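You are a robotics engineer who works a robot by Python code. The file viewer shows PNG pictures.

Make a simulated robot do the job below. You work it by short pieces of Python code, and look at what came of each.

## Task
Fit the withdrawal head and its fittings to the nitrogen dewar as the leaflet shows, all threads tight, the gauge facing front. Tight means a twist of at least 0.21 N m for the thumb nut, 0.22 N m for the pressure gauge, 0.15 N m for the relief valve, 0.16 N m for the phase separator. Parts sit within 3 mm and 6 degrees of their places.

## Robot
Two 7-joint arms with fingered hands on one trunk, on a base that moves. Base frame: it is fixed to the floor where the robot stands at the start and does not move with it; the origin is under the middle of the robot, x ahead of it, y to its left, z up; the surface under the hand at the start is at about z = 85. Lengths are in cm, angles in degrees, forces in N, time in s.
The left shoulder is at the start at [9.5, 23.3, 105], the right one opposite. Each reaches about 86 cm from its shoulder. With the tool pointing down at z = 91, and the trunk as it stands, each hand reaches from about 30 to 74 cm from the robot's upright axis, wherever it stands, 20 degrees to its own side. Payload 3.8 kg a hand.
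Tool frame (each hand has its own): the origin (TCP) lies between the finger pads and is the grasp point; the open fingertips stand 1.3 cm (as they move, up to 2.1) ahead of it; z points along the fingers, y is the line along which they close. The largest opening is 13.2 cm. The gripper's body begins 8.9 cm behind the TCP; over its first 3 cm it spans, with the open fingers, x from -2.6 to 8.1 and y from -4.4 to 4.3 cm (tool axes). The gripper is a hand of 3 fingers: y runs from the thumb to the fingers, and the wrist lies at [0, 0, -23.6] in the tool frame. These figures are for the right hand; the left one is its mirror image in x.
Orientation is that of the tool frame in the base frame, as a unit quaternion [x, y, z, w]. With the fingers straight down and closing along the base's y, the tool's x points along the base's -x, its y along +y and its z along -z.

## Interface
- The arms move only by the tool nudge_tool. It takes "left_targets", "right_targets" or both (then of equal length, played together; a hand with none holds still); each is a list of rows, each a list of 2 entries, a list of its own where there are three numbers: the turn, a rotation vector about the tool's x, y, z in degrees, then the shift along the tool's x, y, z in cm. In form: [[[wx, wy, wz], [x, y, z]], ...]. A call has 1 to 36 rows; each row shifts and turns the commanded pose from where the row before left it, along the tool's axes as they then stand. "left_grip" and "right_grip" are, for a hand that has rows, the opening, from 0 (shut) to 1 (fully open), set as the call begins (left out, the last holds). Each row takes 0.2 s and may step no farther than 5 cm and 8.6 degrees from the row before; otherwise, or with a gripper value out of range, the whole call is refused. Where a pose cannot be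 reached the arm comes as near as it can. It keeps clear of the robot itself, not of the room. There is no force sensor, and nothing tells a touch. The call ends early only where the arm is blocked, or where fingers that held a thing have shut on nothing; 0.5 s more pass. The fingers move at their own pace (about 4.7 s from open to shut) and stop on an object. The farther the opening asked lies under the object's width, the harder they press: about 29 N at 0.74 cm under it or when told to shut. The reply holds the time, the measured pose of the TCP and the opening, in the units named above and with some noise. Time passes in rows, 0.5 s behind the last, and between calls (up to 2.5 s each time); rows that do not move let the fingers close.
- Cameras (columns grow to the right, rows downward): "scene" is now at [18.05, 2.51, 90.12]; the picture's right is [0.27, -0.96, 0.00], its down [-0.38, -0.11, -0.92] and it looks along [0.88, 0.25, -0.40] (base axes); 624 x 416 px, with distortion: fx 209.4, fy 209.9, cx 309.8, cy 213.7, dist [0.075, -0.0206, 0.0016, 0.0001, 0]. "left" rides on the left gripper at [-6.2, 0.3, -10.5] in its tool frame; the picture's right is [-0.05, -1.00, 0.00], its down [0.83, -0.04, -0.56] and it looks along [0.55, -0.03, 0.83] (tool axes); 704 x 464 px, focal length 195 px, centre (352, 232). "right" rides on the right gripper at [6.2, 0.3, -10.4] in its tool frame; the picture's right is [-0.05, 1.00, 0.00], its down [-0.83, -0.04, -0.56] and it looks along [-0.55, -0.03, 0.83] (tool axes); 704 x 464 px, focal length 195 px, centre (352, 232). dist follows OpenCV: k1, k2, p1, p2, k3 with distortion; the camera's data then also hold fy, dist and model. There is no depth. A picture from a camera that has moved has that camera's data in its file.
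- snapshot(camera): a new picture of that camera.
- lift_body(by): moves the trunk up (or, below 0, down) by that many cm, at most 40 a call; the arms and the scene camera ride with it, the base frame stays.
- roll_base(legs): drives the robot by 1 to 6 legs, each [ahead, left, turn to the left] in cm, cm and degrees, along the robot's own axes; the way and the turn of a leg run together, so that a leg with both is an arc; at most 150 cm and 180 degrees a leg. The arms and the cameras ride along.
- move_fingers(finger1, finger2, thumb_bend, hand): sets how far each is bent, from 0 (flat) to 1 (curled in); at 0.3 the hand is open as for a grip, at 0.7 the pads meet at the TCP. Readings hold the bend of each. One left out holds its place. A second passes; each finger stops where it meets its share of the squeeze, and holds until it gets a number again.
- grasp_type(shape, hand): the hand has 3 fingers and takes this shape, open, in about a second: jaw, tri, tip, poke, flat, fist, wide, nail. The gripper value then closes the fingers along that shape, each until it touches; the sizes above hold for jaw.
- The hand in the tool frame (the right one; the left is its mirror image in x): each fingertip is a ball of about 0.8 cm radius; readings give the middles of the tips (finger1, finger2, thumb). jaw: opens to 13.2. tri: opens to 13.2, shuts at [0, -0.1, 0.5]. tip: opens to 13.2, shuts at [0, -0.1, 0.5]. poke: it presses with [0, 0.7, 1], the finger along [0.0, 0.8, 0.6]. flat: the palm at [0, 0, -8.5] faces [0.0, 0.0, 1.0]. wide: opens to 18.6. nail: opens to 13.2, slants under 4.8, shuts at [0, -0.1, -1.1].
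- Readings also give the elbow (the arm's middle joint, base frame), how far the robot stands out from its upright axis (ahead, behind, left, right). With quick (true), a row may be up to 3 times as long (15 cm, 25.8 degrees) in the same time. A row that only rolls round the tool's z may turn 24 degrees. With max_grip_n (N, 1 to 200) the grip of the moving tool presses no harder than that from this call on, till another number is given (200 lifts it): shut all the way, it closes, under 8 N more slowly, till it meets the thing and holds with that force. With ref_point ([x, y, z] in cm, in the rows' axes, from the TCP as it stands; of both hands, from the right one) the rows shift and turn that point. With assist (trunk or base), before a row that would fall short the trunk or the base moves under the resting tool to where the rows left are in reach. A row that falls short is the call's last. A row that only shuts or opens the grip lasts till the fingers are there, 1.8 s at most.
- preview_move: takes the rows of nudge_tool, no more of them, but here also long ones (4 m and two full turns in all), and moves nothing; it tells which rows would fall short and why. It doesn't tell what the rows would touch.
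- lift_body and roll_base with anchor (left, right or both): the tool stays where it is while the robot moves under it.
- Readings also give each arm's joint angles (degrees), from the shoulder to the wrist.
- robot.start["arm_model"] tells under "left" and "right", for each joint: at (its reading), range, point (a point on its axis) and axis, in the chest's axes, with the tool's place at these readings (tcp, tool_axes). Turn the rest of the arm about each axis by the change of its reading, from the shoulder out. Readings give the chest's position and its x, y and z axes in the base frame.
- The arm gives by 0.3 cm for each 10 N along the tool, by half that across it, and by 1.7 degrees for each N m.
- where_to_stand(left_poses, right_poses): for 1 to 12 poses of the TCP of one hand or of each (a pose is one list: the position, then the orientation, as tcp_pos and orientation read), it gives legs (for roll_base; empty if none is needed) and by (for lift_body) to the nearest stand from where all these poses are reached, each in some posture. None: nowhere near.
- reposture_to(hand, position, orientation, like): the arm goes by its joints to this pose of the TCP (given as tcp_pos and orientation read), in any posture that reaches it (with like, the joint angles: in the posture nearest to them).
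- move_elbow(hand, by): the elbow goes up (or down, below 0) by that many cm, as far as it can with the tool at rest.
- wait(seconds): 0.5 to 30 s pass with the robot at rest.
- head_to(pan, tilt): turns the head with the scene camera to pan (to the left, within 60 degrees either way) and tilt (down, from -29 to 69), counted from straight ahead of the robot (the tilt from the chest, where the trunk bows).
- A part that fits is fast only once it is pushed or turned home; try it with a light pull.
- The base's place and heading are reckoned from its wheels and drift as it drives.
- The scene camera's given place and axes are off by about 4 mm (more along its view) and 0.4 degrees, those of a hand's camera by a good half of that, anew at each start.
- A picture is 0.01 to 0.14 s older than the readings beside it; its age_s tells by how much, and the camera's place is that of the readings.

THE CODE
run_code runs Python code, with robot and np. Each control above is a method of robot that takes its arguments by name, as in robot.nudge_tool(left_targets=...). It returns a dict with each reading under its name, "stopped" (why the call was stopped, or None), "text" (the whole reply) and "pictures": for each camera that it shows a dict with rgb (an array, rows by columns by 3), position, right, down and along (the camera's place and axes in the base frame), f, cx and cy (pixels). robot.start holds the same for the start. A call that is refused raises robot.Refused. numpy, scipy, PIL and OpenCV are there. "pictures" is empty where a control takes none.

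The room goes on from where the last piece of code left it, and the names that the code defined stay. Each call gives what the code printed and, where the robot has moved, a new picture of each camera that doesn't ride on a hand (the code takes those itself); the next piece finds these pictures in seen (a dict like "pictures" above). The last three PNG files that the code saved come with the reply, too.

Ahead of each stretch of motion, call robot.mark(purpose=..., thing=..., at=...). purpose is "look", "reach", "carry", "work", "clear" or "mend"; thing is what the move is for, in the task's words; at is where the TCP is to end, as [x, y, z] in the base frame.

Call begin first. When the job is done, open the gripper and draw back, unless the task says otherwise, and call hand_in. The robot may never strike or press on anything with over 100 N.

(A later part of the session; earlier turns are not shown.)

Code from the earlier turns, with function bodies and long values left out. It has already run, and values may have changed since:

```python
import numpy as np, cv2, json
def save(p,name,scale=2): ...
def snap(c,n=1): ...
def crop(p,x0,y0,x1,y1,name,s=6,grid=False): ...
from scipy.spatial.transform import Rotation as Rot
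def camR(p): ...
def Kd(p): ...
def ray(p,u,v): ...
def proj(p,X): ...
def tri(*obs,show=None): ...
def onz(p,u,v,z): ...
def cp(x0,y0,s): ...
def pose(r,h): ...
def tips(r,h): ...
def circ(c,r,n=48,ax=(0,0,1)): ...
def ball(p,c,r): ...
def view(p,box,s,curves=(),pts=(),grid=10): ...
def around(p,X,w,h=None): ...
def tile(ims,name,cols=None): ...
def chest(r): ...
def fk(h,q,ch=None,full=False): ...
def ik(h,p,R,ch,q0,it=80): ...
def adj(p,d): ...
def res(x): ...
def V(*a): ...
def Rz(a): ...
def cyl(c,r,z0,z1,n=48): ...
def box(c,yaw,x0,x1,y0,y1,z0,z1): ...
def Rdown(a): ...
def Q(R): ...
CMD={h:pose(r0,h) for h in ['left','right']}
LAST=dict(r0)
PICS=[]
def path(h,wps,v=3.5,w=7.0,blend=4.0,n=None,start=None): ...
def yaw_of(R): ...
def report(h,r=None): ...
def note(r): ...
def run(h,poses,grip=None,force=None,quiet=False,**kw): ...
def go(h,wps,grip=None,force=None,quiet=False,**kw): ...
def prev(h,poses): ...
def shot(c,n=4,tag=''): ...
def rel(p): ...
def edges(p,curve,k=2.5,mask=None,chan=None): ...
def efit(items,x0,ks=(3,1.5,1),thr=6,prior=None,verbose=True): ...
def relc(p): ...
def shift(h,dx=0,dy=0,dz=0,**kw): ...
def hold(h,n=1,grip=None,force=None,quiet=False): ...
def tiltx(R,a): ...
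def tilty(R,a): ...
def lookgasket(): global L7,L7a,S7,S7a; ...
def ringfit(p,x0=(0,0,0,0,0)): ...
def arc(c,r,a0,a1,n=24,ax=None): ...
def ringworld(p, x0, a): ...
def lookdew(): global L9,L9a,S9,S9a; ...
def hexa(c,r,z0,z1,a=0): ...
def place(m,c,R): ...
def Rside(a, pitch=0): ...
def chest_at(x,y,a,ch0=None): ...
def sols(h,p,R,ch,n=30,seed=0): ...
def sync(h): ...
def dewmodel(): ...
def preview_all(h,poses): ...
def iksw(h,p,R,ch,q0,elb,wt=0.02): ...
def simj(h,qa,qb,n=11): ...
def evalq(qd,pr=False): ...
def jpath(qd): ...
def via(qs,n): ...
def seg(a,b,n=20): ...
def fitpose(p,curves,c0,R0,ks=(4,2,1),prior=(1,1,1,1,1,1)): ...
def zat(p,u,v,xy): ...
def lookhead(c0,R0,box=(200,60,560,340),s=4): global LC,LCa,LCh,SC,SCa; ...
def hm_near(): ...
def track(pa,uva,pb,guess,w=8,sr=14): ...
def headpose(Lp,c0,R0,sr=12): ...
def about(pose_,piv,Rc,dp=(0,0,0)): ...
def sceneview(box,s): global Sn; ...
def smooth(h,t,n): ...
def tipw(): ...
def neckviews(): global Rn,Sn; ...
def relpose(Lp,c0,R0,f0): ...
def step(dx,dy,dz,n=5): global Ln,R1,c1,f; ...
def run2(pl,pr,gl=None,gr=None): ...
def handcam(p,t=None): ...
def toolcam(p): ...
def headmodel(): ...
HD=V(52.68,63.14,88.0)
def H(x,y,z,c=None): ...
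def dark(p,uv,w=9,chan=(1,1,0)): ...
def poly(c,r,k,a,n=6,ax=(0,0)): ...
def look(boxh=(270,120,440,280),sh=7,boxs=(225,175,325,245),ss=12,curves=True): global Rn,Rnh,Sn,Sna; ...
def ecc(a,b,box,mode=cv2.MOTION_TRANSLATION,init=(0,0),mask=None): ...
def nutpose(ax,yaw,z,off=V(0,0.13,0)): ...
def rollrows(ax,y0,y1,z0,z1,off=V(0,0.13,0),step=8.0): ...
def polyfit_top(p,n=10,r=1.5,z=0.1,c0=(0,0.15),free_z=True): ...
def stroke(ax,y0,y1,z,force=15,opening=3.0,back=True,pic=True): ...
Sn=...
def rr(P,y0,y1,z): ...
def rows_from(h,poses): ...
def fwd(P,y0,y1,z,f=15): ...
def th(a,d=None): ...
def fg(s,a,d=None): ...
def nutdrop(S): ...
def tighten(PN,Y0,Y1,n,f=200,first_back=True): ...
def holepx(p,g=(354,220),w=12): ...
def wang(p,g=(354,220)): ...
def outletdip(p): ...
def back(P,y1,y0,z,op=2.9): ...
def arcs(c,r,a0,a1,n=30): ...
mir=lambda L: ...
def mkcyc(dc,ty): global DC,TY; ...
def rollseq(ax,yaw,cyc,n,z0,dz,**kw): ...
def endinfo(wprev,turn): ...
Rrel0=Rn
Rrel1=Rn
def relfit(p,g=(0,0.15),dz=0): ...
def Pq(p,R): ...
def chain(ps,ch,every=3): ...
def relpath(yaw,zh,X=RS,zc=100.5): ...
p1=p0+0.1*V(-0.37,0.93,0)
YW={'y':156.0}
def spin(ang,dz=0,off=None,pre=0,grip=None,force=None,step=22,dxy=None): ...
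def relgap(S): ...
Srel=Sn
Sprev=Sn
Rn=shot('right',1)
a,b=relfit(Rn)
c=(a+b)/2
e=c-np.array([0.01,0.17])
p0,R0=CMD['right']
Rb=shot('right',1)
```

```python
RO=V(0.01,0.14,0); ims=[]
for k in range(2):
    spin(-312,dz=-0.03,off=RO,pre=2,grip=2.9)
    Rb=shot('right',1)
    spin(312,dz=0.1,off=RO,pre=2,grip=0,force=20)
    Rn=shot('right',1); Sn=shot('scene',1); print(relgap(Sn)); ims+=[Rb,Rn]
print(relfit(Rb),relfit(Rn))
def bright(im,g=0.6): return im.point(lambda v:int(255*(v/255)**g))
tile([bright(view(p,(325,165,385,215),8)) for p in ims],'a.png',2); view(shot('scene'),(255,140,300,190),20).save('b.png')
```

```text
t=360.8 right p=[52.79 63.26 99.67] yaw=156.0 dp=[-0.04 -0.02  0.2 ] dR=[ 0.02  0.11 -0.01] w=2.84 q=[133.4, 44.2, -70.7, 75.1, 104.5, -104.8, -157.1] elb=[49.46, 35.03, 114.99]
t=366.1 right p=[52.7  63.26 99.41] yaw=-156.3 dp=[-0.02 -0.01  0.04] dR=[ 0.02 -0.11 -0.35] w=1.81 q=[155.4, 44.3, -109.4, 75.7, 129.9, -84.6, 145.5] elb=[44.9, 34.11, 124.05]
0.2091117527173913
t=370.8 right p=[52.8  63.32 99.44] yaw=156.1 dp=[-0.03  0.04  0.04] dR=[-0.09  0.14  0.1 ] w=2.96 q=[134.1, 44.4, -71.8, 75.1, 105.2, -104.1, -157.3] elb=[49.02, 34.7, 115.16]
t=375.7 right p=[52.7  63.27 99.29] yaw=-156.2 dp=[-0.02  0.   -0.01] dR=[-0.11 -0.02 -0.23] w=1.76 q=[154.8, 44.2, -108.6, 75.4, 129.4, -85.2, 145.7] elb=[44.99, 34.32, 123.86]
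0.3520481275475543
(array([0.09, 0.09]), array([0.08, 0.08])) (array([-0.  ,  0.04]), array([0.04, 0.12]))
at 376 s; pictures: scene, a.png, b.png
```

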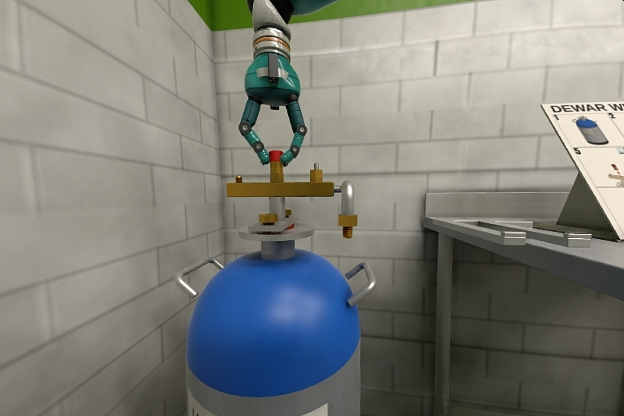

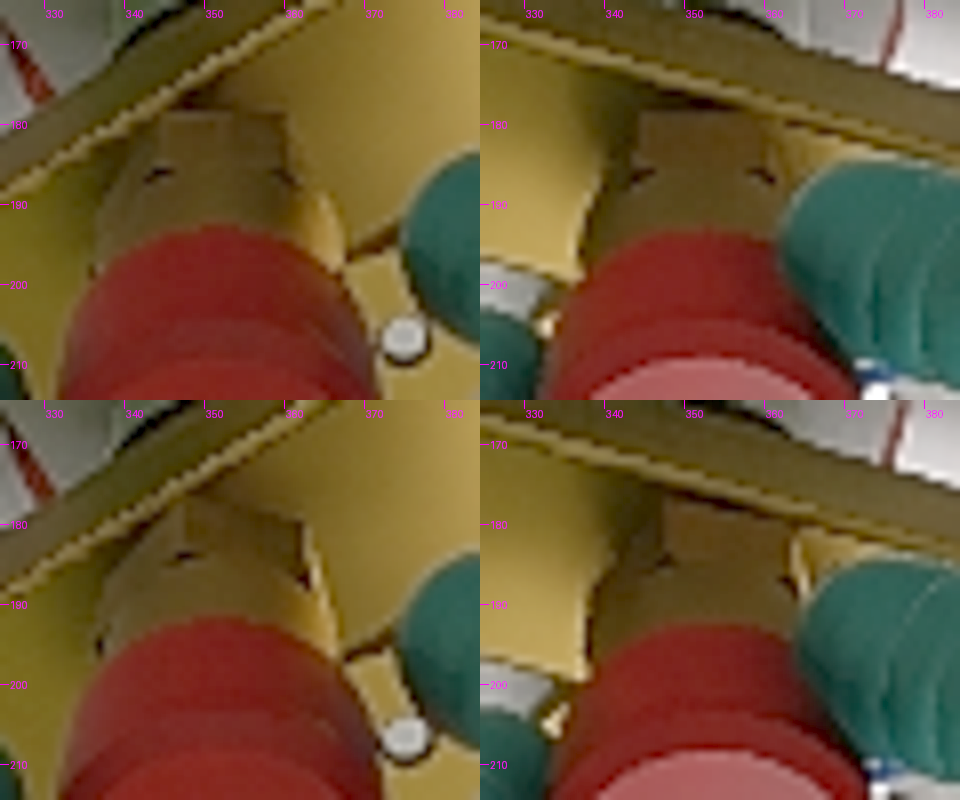

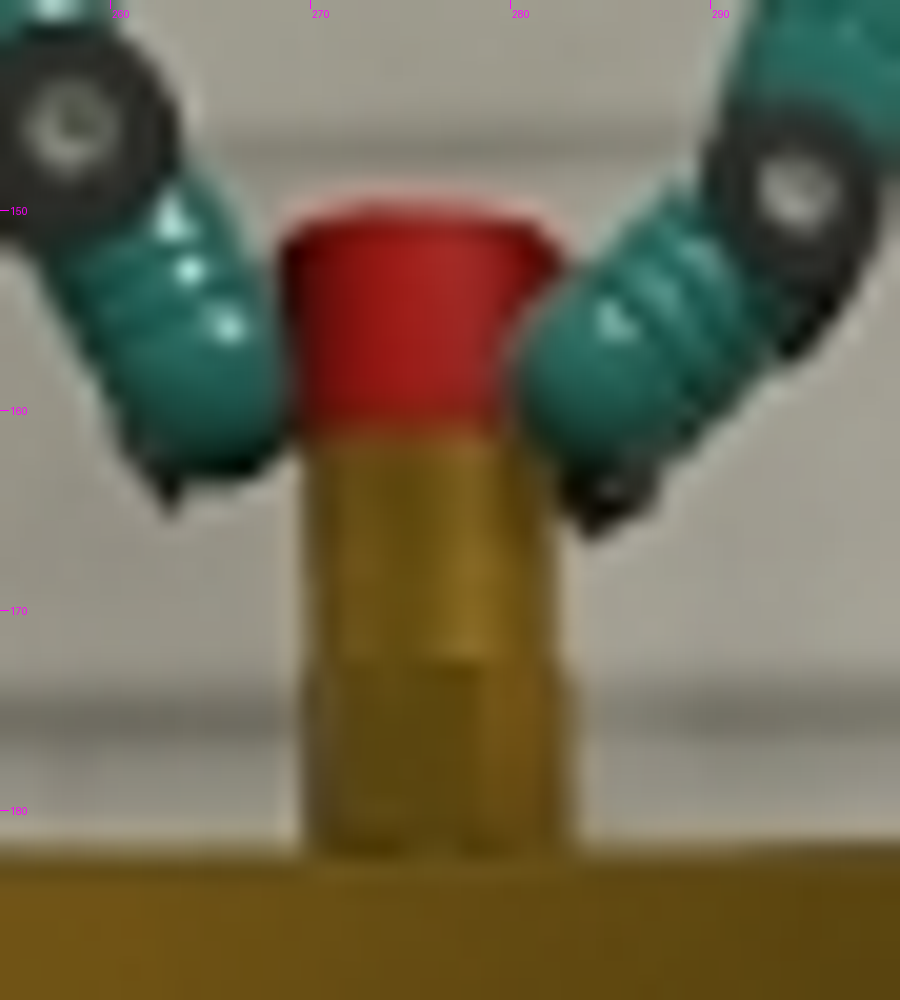

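```python
spin(-270,dz=-0.05,off=RO,pre=2,grip=2.9)
Rb=shot('right',2)
spin(150,dz=0.04,off=RO,pre=2,grip=0,force=200)
Rn=shot('right',2); Sn=shot('scene',2); print(relgap(Sn),relfit(Rb),relfit(Rn),yaw_of(handcam(Rn)['Rt'])-yaw_of(CMD['right'][1]),LAST['right_fingertips'])
tile([bright(view(p,(325,165,385,215),8)) for p in (Rb,Rn)],'a.png',2); view(Sn,(255,140,300,190),20).save('b.png')
```

```text
t=380.1 right p=[52.78 63.1  99.55] yaw=114.1 dp=[-0.13 -0.11  0.2 ] dR=[-0.03  0.16  0.08] w=2.84 q=[134.8, 44.8, -73.5, 75.2, 106.3, -103.1, -115.7] elb=[49.27, 34.44, 115.59]
t=383.1 right p=[52.69 63.03 99.31] yaw=-36.1 dp=[-0.02  0.    0.  ] dR=[ 0.44 -0.14 -0.11] w=1.87 q=[144.5, 46.7, -90.3, 76.4, 117.0, -93.6, 31.4] elb=[47.32, 33.38, 119.71]
0.18616518766983695 (array([0.08, 0.02]), array([0.02, 0.02])) (array([-0.01,  0.1 ]), array([0.02, 0.12])) -0.033722262061921526 [[1.18, 1.44, 0.41], [-1.26, 1.55, 0.43], [-0.01, -1.63, 0.21]]
at 383 s; pictures: scene, a.png, b.png
```

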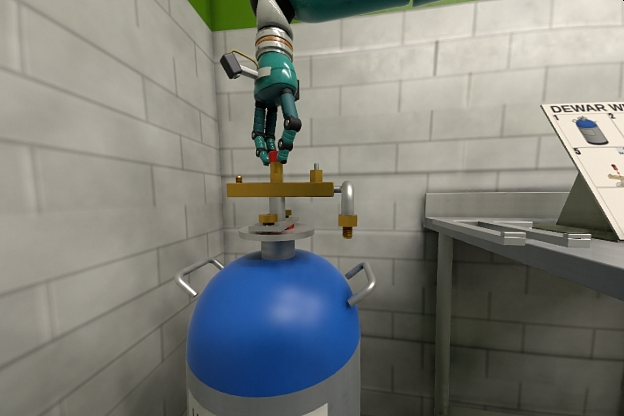

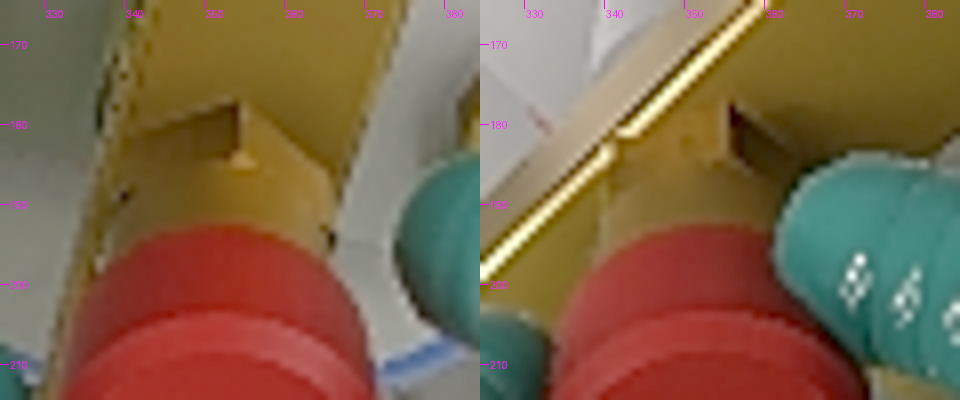

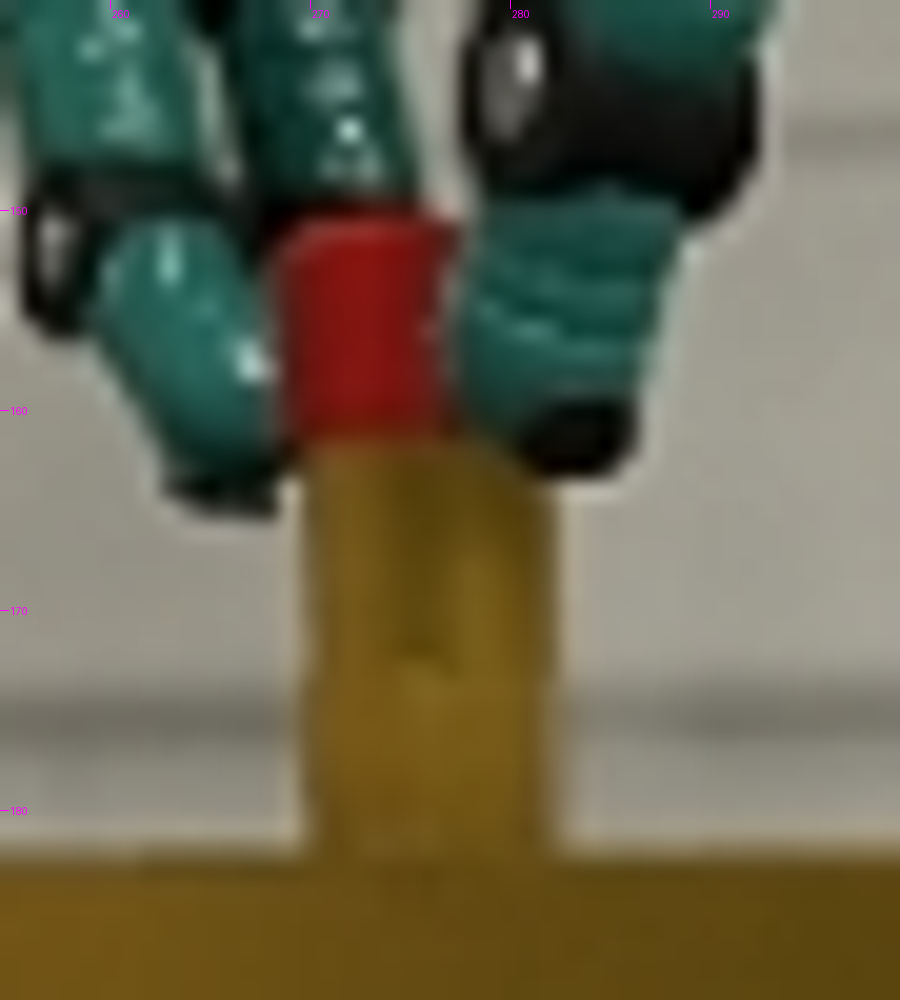

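```python
Rb=Rn
spin(52,off=RO)
Rn=shot('right',2); Sn=shot('scene',2); print(relfit(Rn),yaw_of(handcam(Rn)['Rt'])-yaw_of(CMD['right'][1]),LAST['right_fingertips'])
tile([bright(view(p,(325,165,385,215),8)) for p in (Rb,Rn)],'a.png',2); view(Sn,(255,140,300,190),20).save('b.png')
```

```text
t=384.3 right p=[52.55 63.16 99.41] yaw=-87.9 dp=[-0.09  0.03  0.1 ] dR=[ 0.33 -0.16  0.11] w=1.87 q=[148.7, 46.2, -97.4, 76.5, 121.5, -89.9, 81.4] elb=[46.59, 33.68, 121.35]
(array([0.  , 0.12]), array([0.01, 0.14])) 0.07555300060084846 [[1.18, 1.44, 0.41], [-1.26, 1.55, 0.43], [-0.01, -1.63, 0.21]]
at 384 s; pictures: scene, a.png, b.png
```

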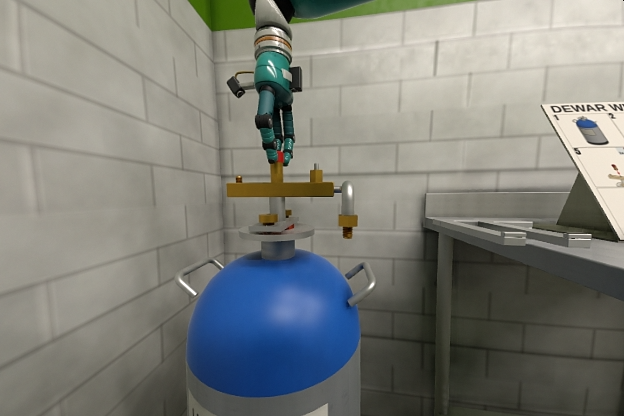

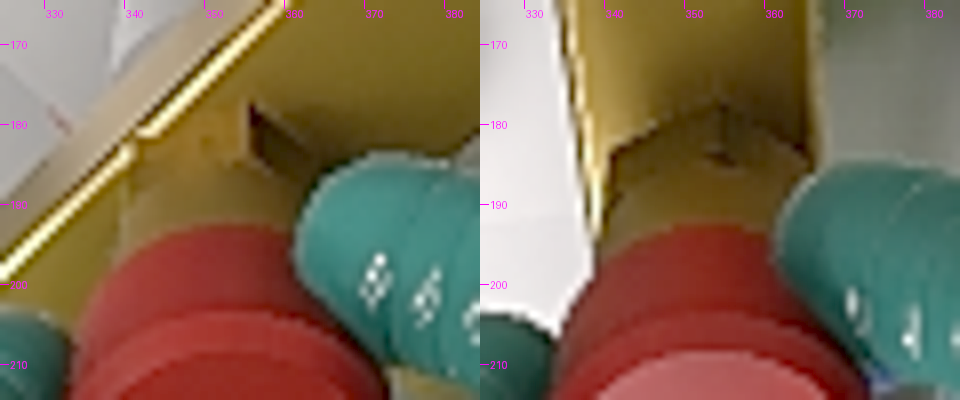

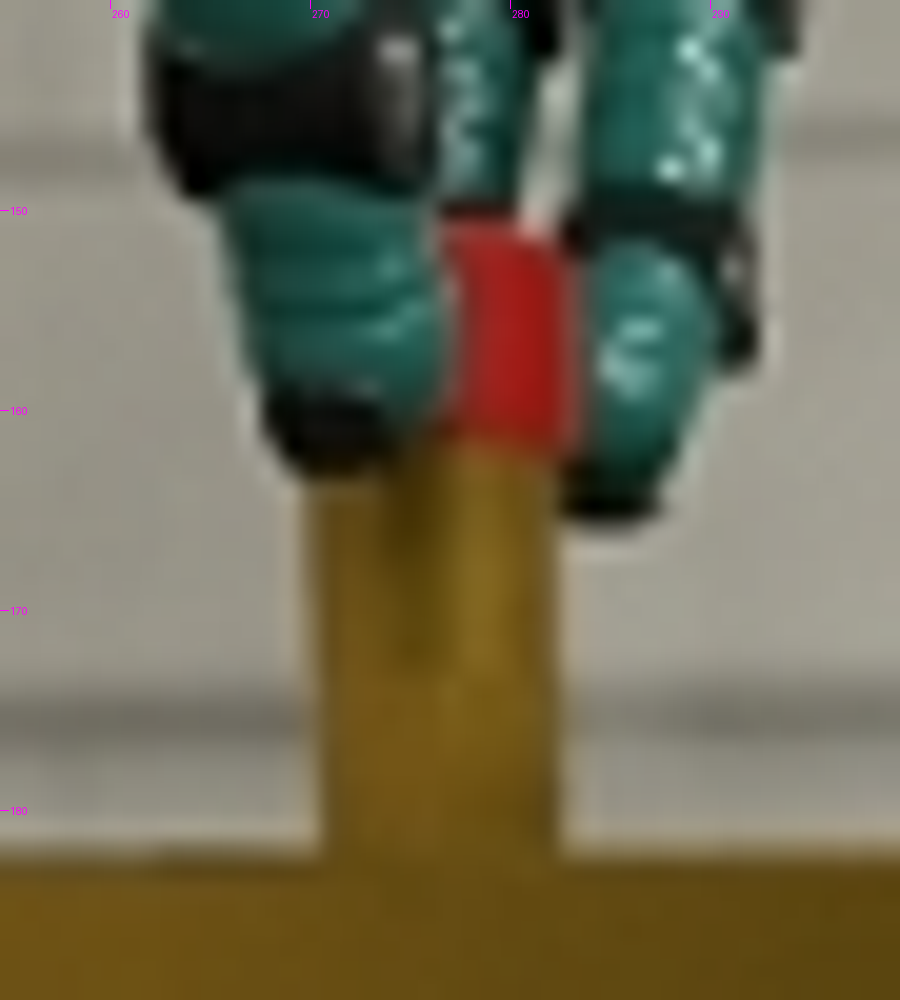

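```python
Rb=Rn
spin(40,off=RO,step=12)
Rn=shot('right',2); Sn=shot('scene',2); print(relfit(Rn),yaw_of(handcam(Rn)['Rt'])-yaw_of(CMD['right'][1]),LAST['right_fingertips'])
tile([bright(view(p,(325,165,385,215),8)) for p in (Rb,Rn)],'a.png',2); view(Sn,(255,140,300,190),20).save('b.png')
```

```text
t=385.4 right p=[52.9  63.72 99.37] yaw=-127.8 dp=[0.23 0.5  0.06] dR=[ 0.25 -0.26  0.21] w=1.69 q=[151.6, 44.9, -103.1, 75.1, 125.5, -87.3, 118.9] elb=[46.13, 34.44, 122.56]
(array([-0.41,  0.19]), array([0.06, 0.23])) 0.25287602835020095 [[1.26, 0.75, 0.35], [-1.2, 1.73, 0.43], [-0.02, -1.63, 0.3]]
at 385 s; pictures: scene, a.png, b.png
```

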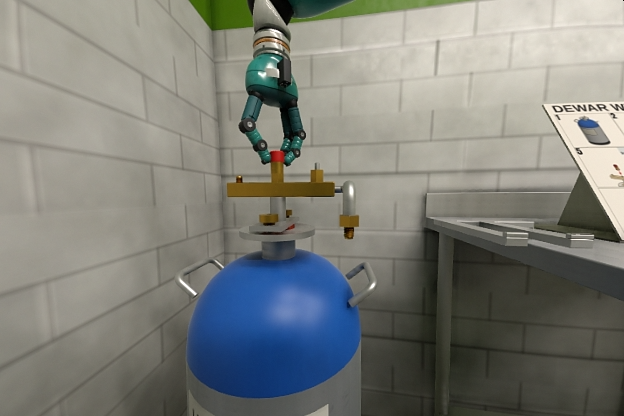

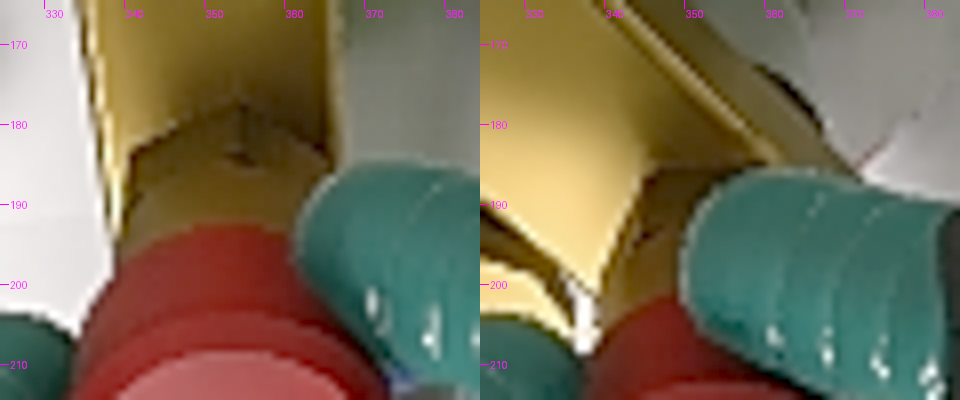

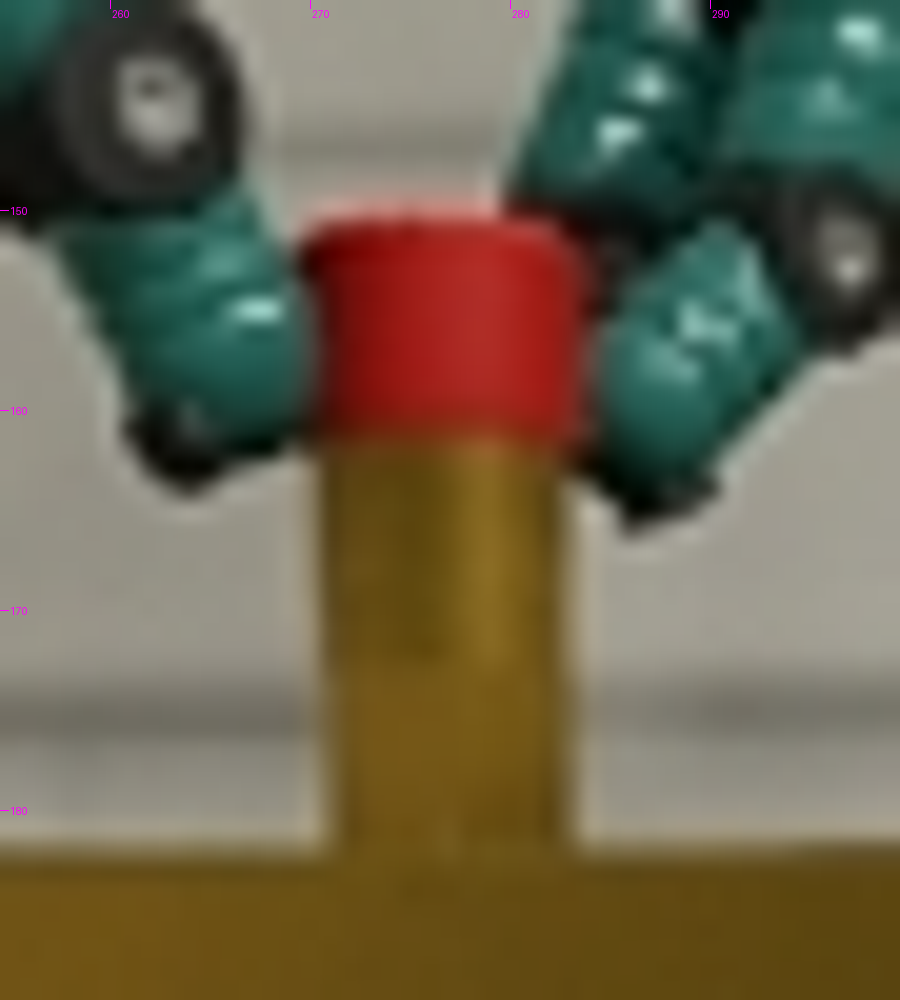

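```python
robot.mark(purpose='clear',thing='relief valve',at=[52.7,63.2,102.5])
p0,R0=CMD['right']
run('right',[CMD['right']]*2+[(p0+V(0,0,z),R0) for z in (0.6,2.0,3.2)],grip=4.4)
Sn=shot('scene'); Rn=shot('right')
tile([view(Sn,(255,140,300,190),12),bright(view(Rn,(325,150,385,225),8))],'b.png',2)
GT=V(54.7,5.15,85.55)
def gmodel(c,yaw,t=2.4,r=2.8,h=5.5):
    n=V(np.cos(np.radians(yaw)),np.sin(np.radians(yaw)),0)
    return [circ(c+V(0,0,h)+s*t/2*n,r,ax=n) for s in (1,-1)]+cyl(c,1.15,c[2],c[2]+1.4)
tile([view(handcam(Rrel0),(340,205,420,295),9,gmodel(GT,0)),view(handcam(Rrel1),(345,240,465,375),6,gmodel(GT,0))],'a.png',2)
```

```text
t=388.4 right p=[ 52.67  63.23 102.67] yaw=-127.9 dp=[0.   0.01 0.16] dR=[0.05 0.15 0.05] w=4.35 q=[153.4, 44.6, -101.6, 71.5, 126.6, -91.9, 117.8] elb=[45.04, 34.1, 123.51]
at 388 s; pictures: scene, b.png, a.png
```

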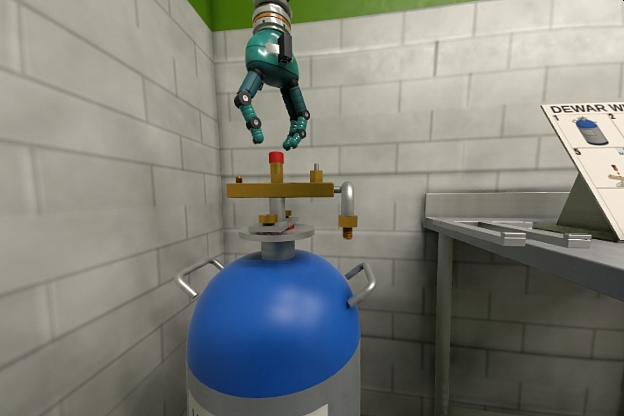

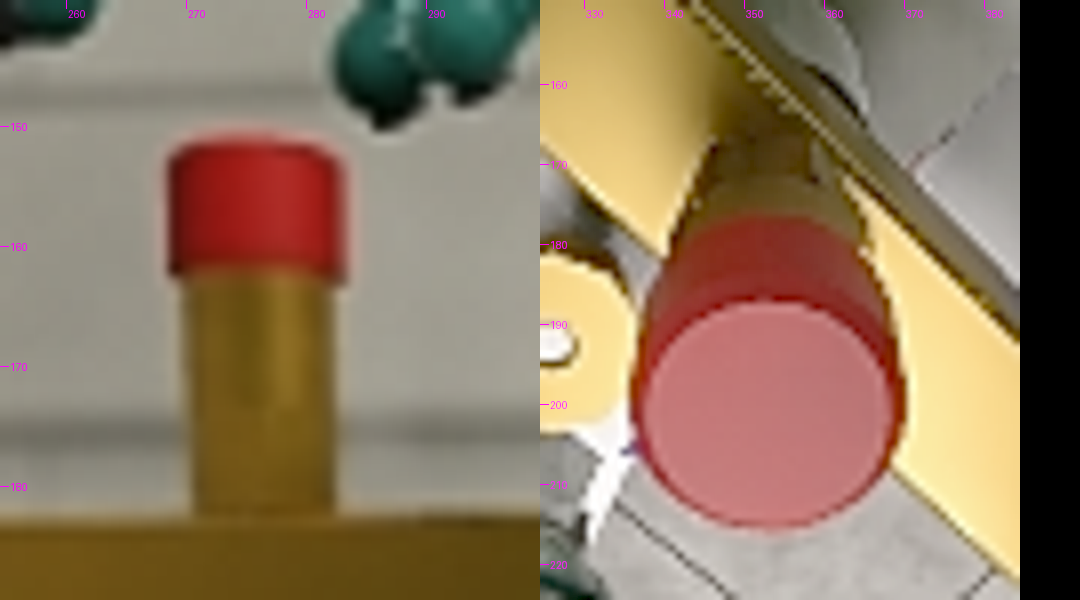

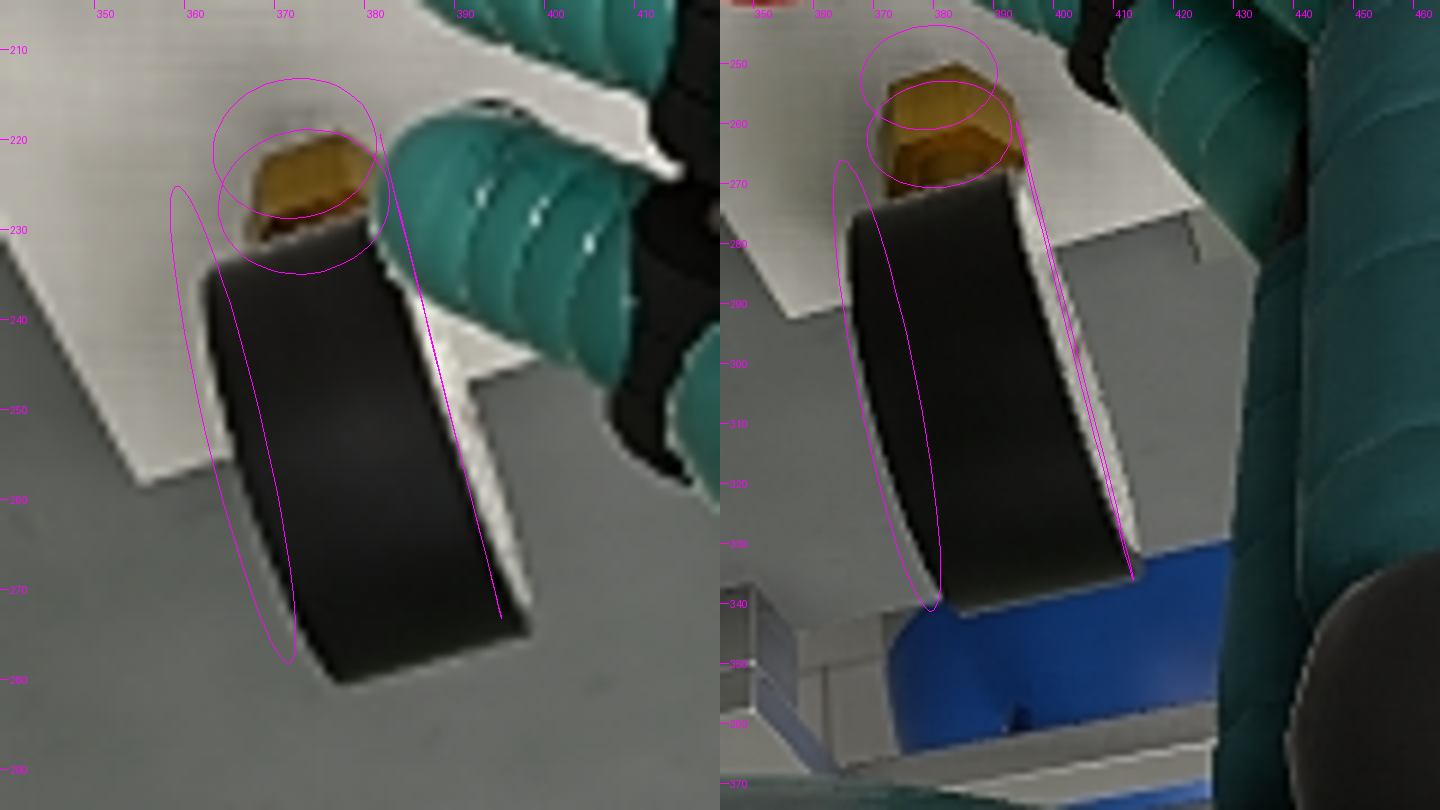

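```python
A,B=handcam(Rrel0),handcam(Rrel1)
from scipy.optimize import least_squares
obs=[(B,0,0,372.5,253.8),(B,1,0,383.6,250.3),(B,2,0,392.7,255.8),(B,0,1,372.5,264),(B,1,1,384.5,260),(B,2,1,395,266),(A,0,0,368.3,222),(A,1,0,377.3,219.3),(A,0,1,367.7,229),(A,1,1,378,225.5)]
def f(x):
    o=[]
    for p,k,t,u,v in obs:
        a=np.radians(x[2]-60-60*k); o+=list(proj(p,V(x[0]+x[3]*np.cos(a)+(x[5] if p is B else 0),x[1]+x[3]*np.sin(a),85.55+t*x[4]))[0]-[u,v])
    return o
s=least_squares(f,[54.5,5.9,0,1.1,1.4,0]); print(s.x,np.abs(s.fun).max()); hx=s.x
def g(x):
    o=[]
    for p,pts in ((A,[(362.3,234.7),(377,280.6),(398.3,275),(380.6,228.3)]),(B,[(366.2,275.2),(384.5,341.8),(414,335.5),(392.3,267.8)])):
        c=V(x[0]+(hx[5] if p is B else 0),x[1],85.55); m=gmodel(c,x[2],x[3],x[4],x[5])
        n=V(np.cos(np.radians(x[2])),np.sin(np.radians(x[2])),0); cc=c+V(0,0,x[5]); e=p['position']-cc; e=e-n*(e@n); D=np.linalg.norm(e); e/=D; w=np.cross(n,e); ca=x[4]/D; sa=np.sqrt(1-ca*ca)
        if w[1]<0: w=-w
        for (sg,far),uv in zip([(1,-1),(1,1),(-1,1),(-1,-1)],pts): o+=list(proj(p,cc+sg*x[3]/2*n+x[4]*(ca*e+far*sa*w))[0]-uv)
    return o
s=least_squares(g,[54.5,5.9,0,2.2,2.5,5.3]); print(s.x,np.abs(s.fun).max()); gx=s.x
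```

```text
[54.56  6.12  6.97  1.24  1.44  0.18] 0.8882044527034623
[54.57  6.29  6.98  2.29  2.64  5.12] 1.154579346482251
at 388 s; pictures: none, as the robot has not moved
```

```python
GT=V(54.56,6.2,92.0)
robot.mark(purpose='reach',thing='pressure gauge',at=GT.tolist())
p0,R0=CMD['right']
wps=[(V(53.2,52,102.3),Rdown(-85)),(V(54,35,100.5),Rdown(-15)),(V(54.5,20,99),Rdown(45)),(V(GT[0],GT[1],97.5),Rdown(97))]
ps=path('right',wps,v=4.5,w=8.3,blend=4); print(len(ps))
if prev('right',ps+[(GT+V(0,0,3),Rdown(97)),(GT,Rdown(97))]):
    run('right',ps,grip=4.0)
    Rn=shot('right'); Rg0=Rn; view(handcam(Rn),(300,130,410,250),9,gmodel(V(GT[0],GT[1],85.55),7,2.3,2.64,5.12)).save('a.png')
```

```text
29
every row is in reach
t=394.8 right p=[54.47  6.29 97.49] yaw=96.8 dp=[-0.09  0.09 -0.01] dR=[ 0.32  0.02 -0.19] w=4.0 q=[132.4, 131.1, -84.6, 102.7, 104.6, -108.5, -159.2] elb=[28.13, -4.14, 110.53]
at 395 s; pictures: scene, a.png
```

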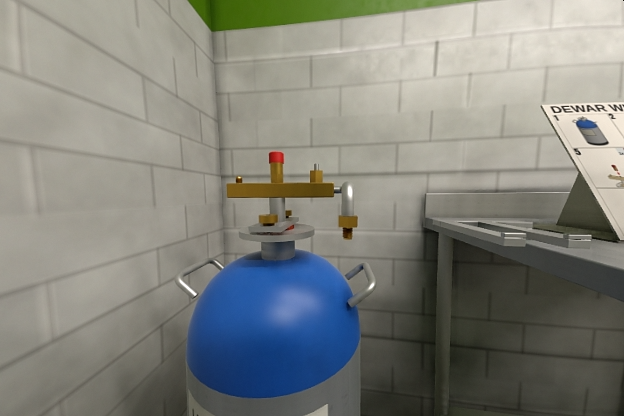

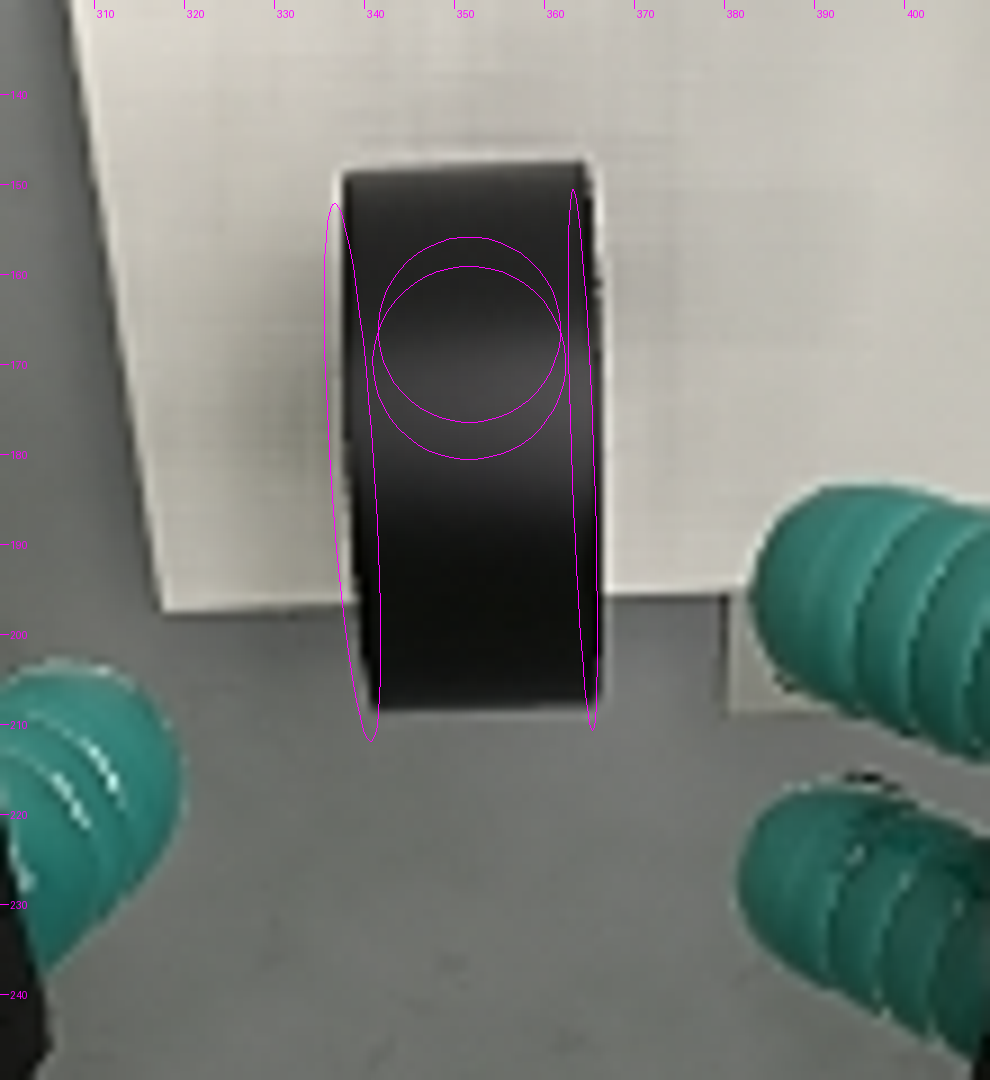

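```python
def dialcurves(q,x,r=2.64,t=2.3):
    a=np.radians(x[3]); n=V(-np.sin(a),np.cos(a),0); cc=V(*x[:3]); e=q['position']-cc; e=e-n*(e@n); D=np.linalg.norm(e); e/=D; w=np.cross(n,e); al=np.arccos(r/D)
    u=np.linspace(-0.42,0.42,14)[:,None]*t*n; o=[cc+r*(np.cos(al)*e+s*np.sin(al)*w)+u for s in (1,-1)]
    b=np.linspace(-al*0.85,al*0.85,30)[:,None]; o+=[cc+s*t/2*n+r*(np.cos(b)*e+np.sin(b)*w) for s in (1,-1)]
    return o
def dialfit(p,g,fixz=False,verbose=False,ks=(5,2,1)):
    q=toolcam(p); return efit([(q,(lambda k:lambda x:dialcurves(q,x)[k])(k)) for k in range(4)],g,ks=ks,prior=(5,5,0.003 if fixz else 5,50),verbose=verbose)
x=dialfit(Rn,[0.3,0.07,6.83,0],True,True); print(dialfit(Rn,[0.3,0.07,6.83,0]))
p0,R0=CMD['right']; GW=p0+R0@V(x[0],x[1],0); gy=97-x[3]
run('right',smooth('right',nutpose(GW,gy,92.0,V(0,0.0,0)),5),grip=3.4)
Rn=shot('right'); Rg1=Rn; x=dialfit(Rn,[0,0,1.33,0],False,True); print(dialfit(Rn,[0,0,1.33,0],True))
view(toolcam(Rn),(300,150,410,270),9,dialcurves(toolcam(Rn),x)).save('a.png')
```

```text
fit [0.314, 0.106, 6.832, 0.564] med 0.3 [14, 14, 30, 30]
[0.25 0.11 7.05 0.67]
t=396.3 right p=[54.43  6.07 91.89] yaw=96.0 dp=[-0.06  0.19 -0.11] dR=[ 0.32  0.02 -0.44] w=3.29 q=[129.1, 133.8, -91.9, 106.8, 103.1, -98.1, -159.7] elb=[26.77, -4.69, 110.75]
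fit [-0.113, 0.018, 1.322, 0.133] med 0.19 [14, 14, 30, 30]
[-0.11  0.02  1.33  0.14]
at 396 s; pictures: scene, a.png
```

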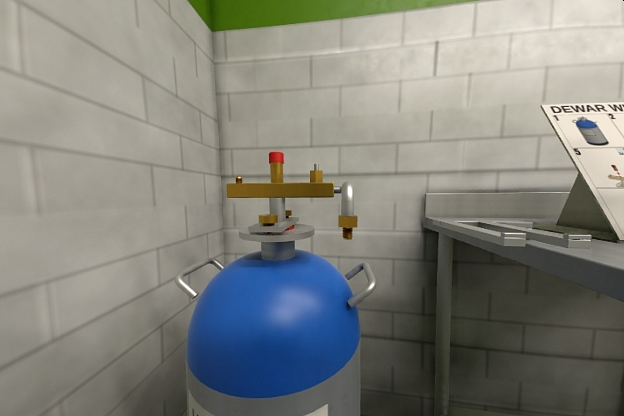

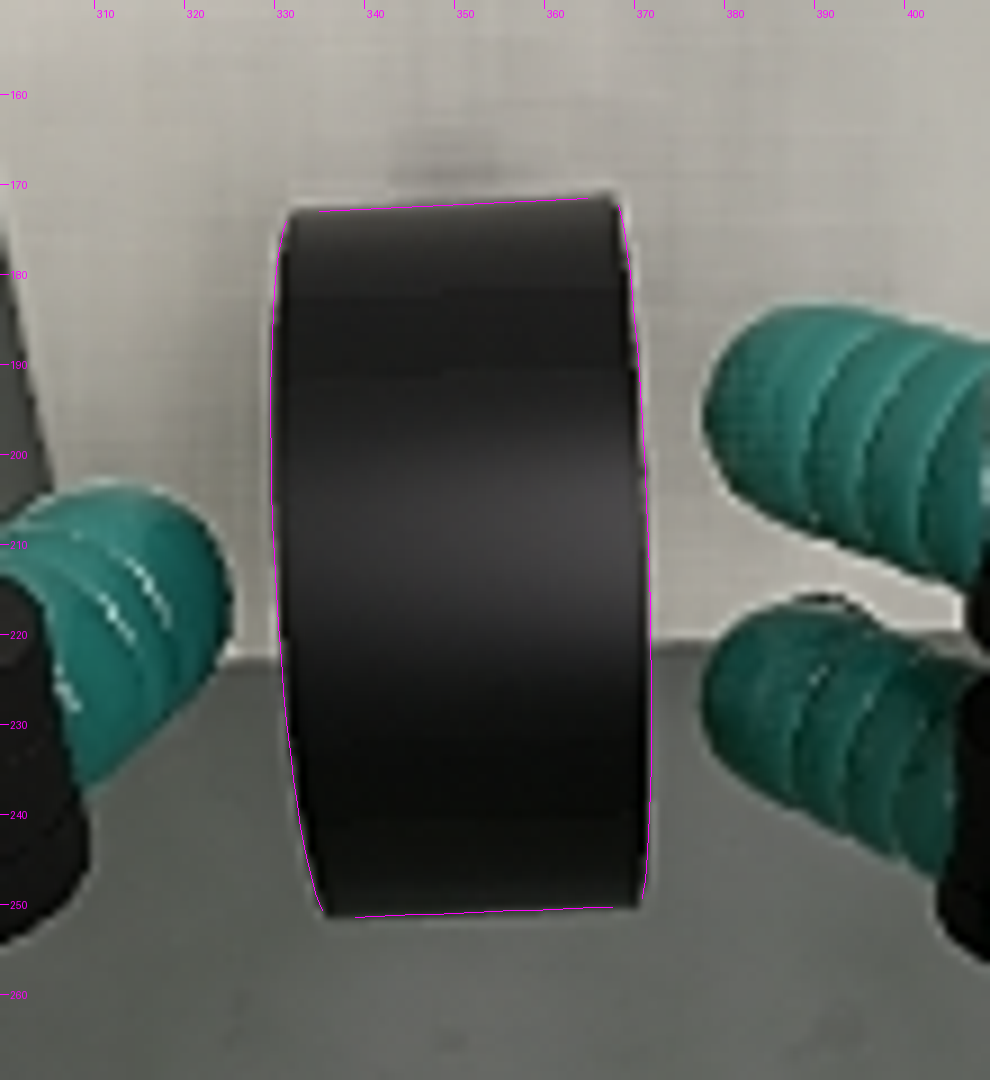

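```python
p0,R0=CMD['right']; p1=p0+R0@V(-0.1,0.05,0)
run('right',[(p1,R0)]*3,grip=0,force=20)
Rn=shot('right'); Rg2=Rn; x=dialfit(Rn,[0,0,1.33,0],False,True); print(LAST['right_fingertips'])
view(toolcam(Rn),(300,150,410,270),9,dialcurves(toolcam(Rn),x)).save('a.png')
# head yaw from the hand pictures at the relief valve
def baryaw(p):
    q=handcam(p); c=V(52.72,63.15,94.72)
    def e(x,s,a,b): R=Rz(x[2]); return c+V(x[0],0,0)+np.c_[np.full(25,s*x[1]),np.linspace(a,b,25),np.zeros(25)]@R.T
    side=1 if (q['position']-c)[0]<0 else -1
    return efit([(q,lambda x:e(x,side,-5.5,-2)),(q,lambda x:e(x,side,2,6))],[0,1.15,5],ks=(4,2,1),prior=(2,0.01,20))
for p in PICS[-45:]:
    if p['cam']=='right' and p['rd']['t'] in (328.8,388.4): print(p['rd']['t']); baryaw(p); Pb=p
view(handcam(Pb),(250,80,470,290),5,place(headmodel(),HD,Rz(5.0))).save('b.png')
```

```text
t=397.3 right p=[54.31  6.05 91.93] yaw=96.0 dp=[-0.12  0.08 -0.07] dR=[ 0.32  0.02 -0.44] w=1.82 q=[129.1, 134.0, -91.8, 107.1, 103.2, -98.2, -159.5] elb=[26.52, -4.77, 110.42]
fit [-0.009, -0.188, 1.327, -0.094] med 0.23 [14, 14, 30, 29]
[[1.21, 1.62, 0.49], [-1.23, 1.58, 0.6], [0.07, -2.02, 0.35]]
328.8
fit [0.035, 1.15, 4.765] med 0.09 [25, 21]
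388.4
fit [0.141, 1.15, 5.602] med 0.2 [18, 25]
at 397 s; pictures: scene, a.png, b.png
```

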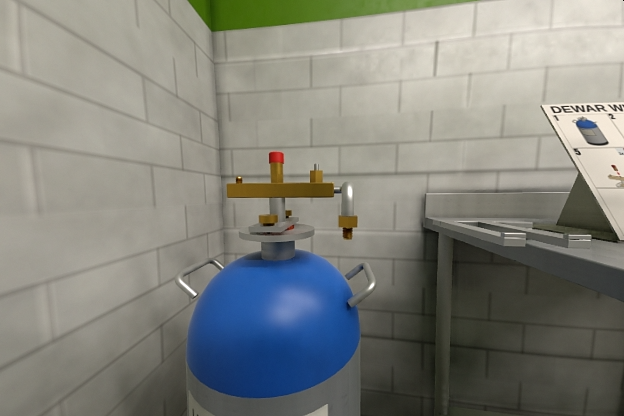

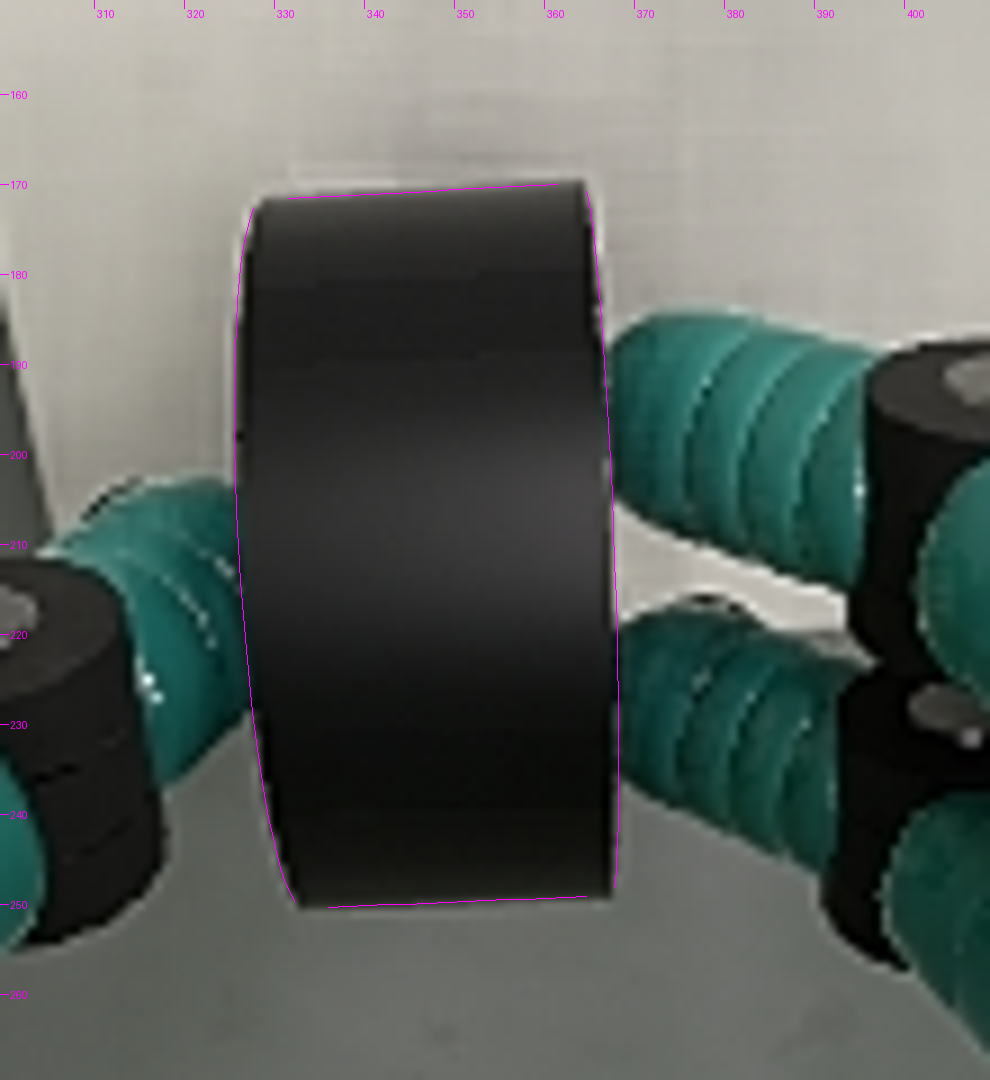

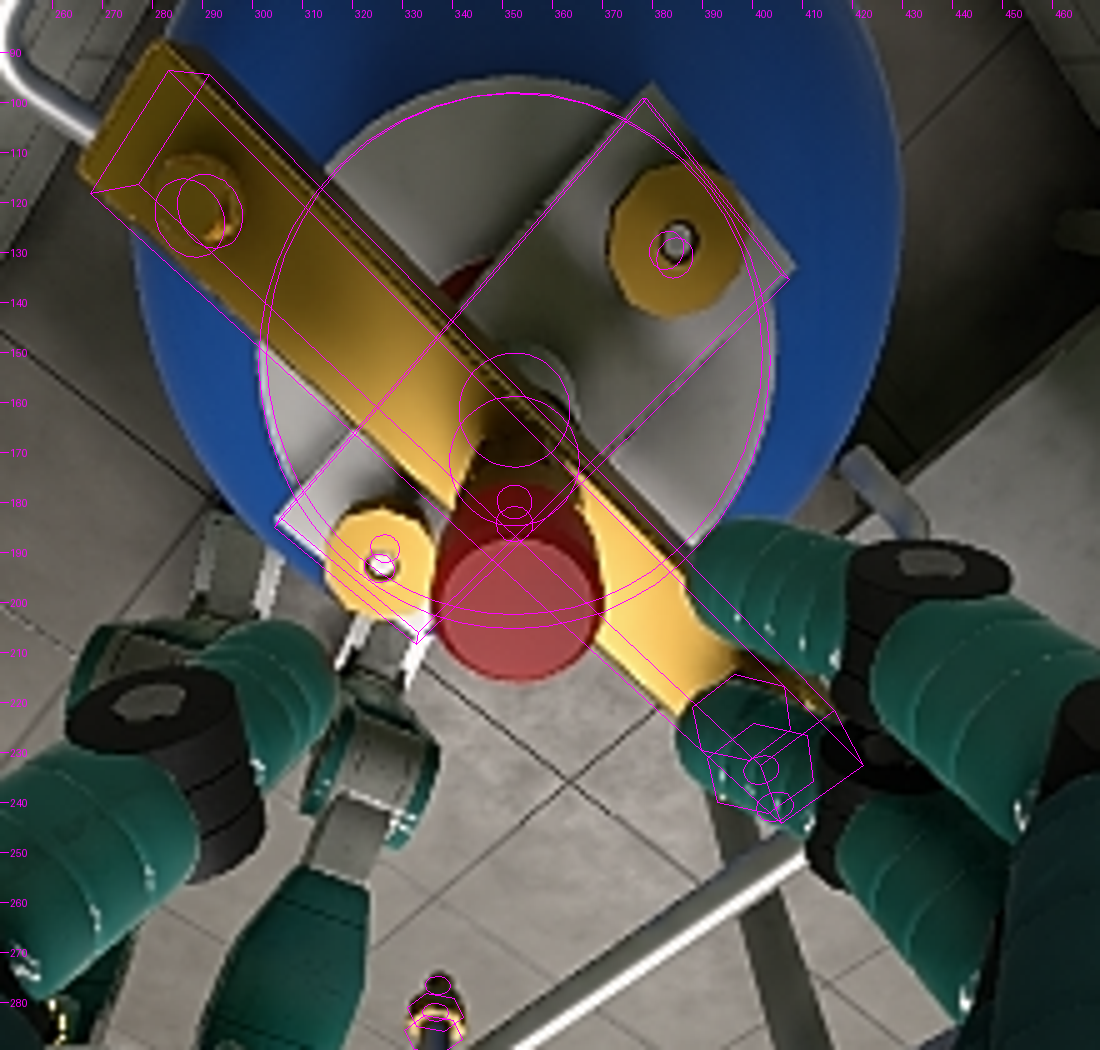

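```python
YH=5.2; GS=V(52.1,70.17,95.95); GO=V(-0.01,-0.19,0)
robot.mark(purpose='carry',thing='pressure gauge',at=[52.0,70.15,101.6])
p0,R0=CMD['right']; tg=nutpose(GS,90+YH,103.1,GO)
wps=[(p0+V(0,0.5,5.5),None),(V(53,28,100),None),(V(50,46,102.6),None),(V(48.3,60,103.4),tg[1]),(V(48.6,67.5,103.5),None),(tg[0]+V(-0.5,0,0.4),None),tg]
ps=path('right',wps,v=4.2,blend=3); print(len(ps))
if prev('right',ps):
    run('right',ps)
    look(boxh=(290,90,420,270),sh=6,boxs=(212,125,267,195),ss=15,curves=False); print(dialfit(Rn,[0,-0.19,1.33,0]))
```

```text
19
every row is in reach
t=402.3 right p=[ 52.    70.16 103.27] yaw=95.0 dp=[0.09 0.02 0.17] dR=[-0.15 -0.17 -0.17] w=1.7 q=[144.9, 29.6, -82.7, 50.4, 112.0, -103.6, -105.3] elb=[44.02, 42.54, 119.05]
[-0.02 -0.06  1.26 -0.82]
at 402 s; pictures: scene, a.png, b.png
```

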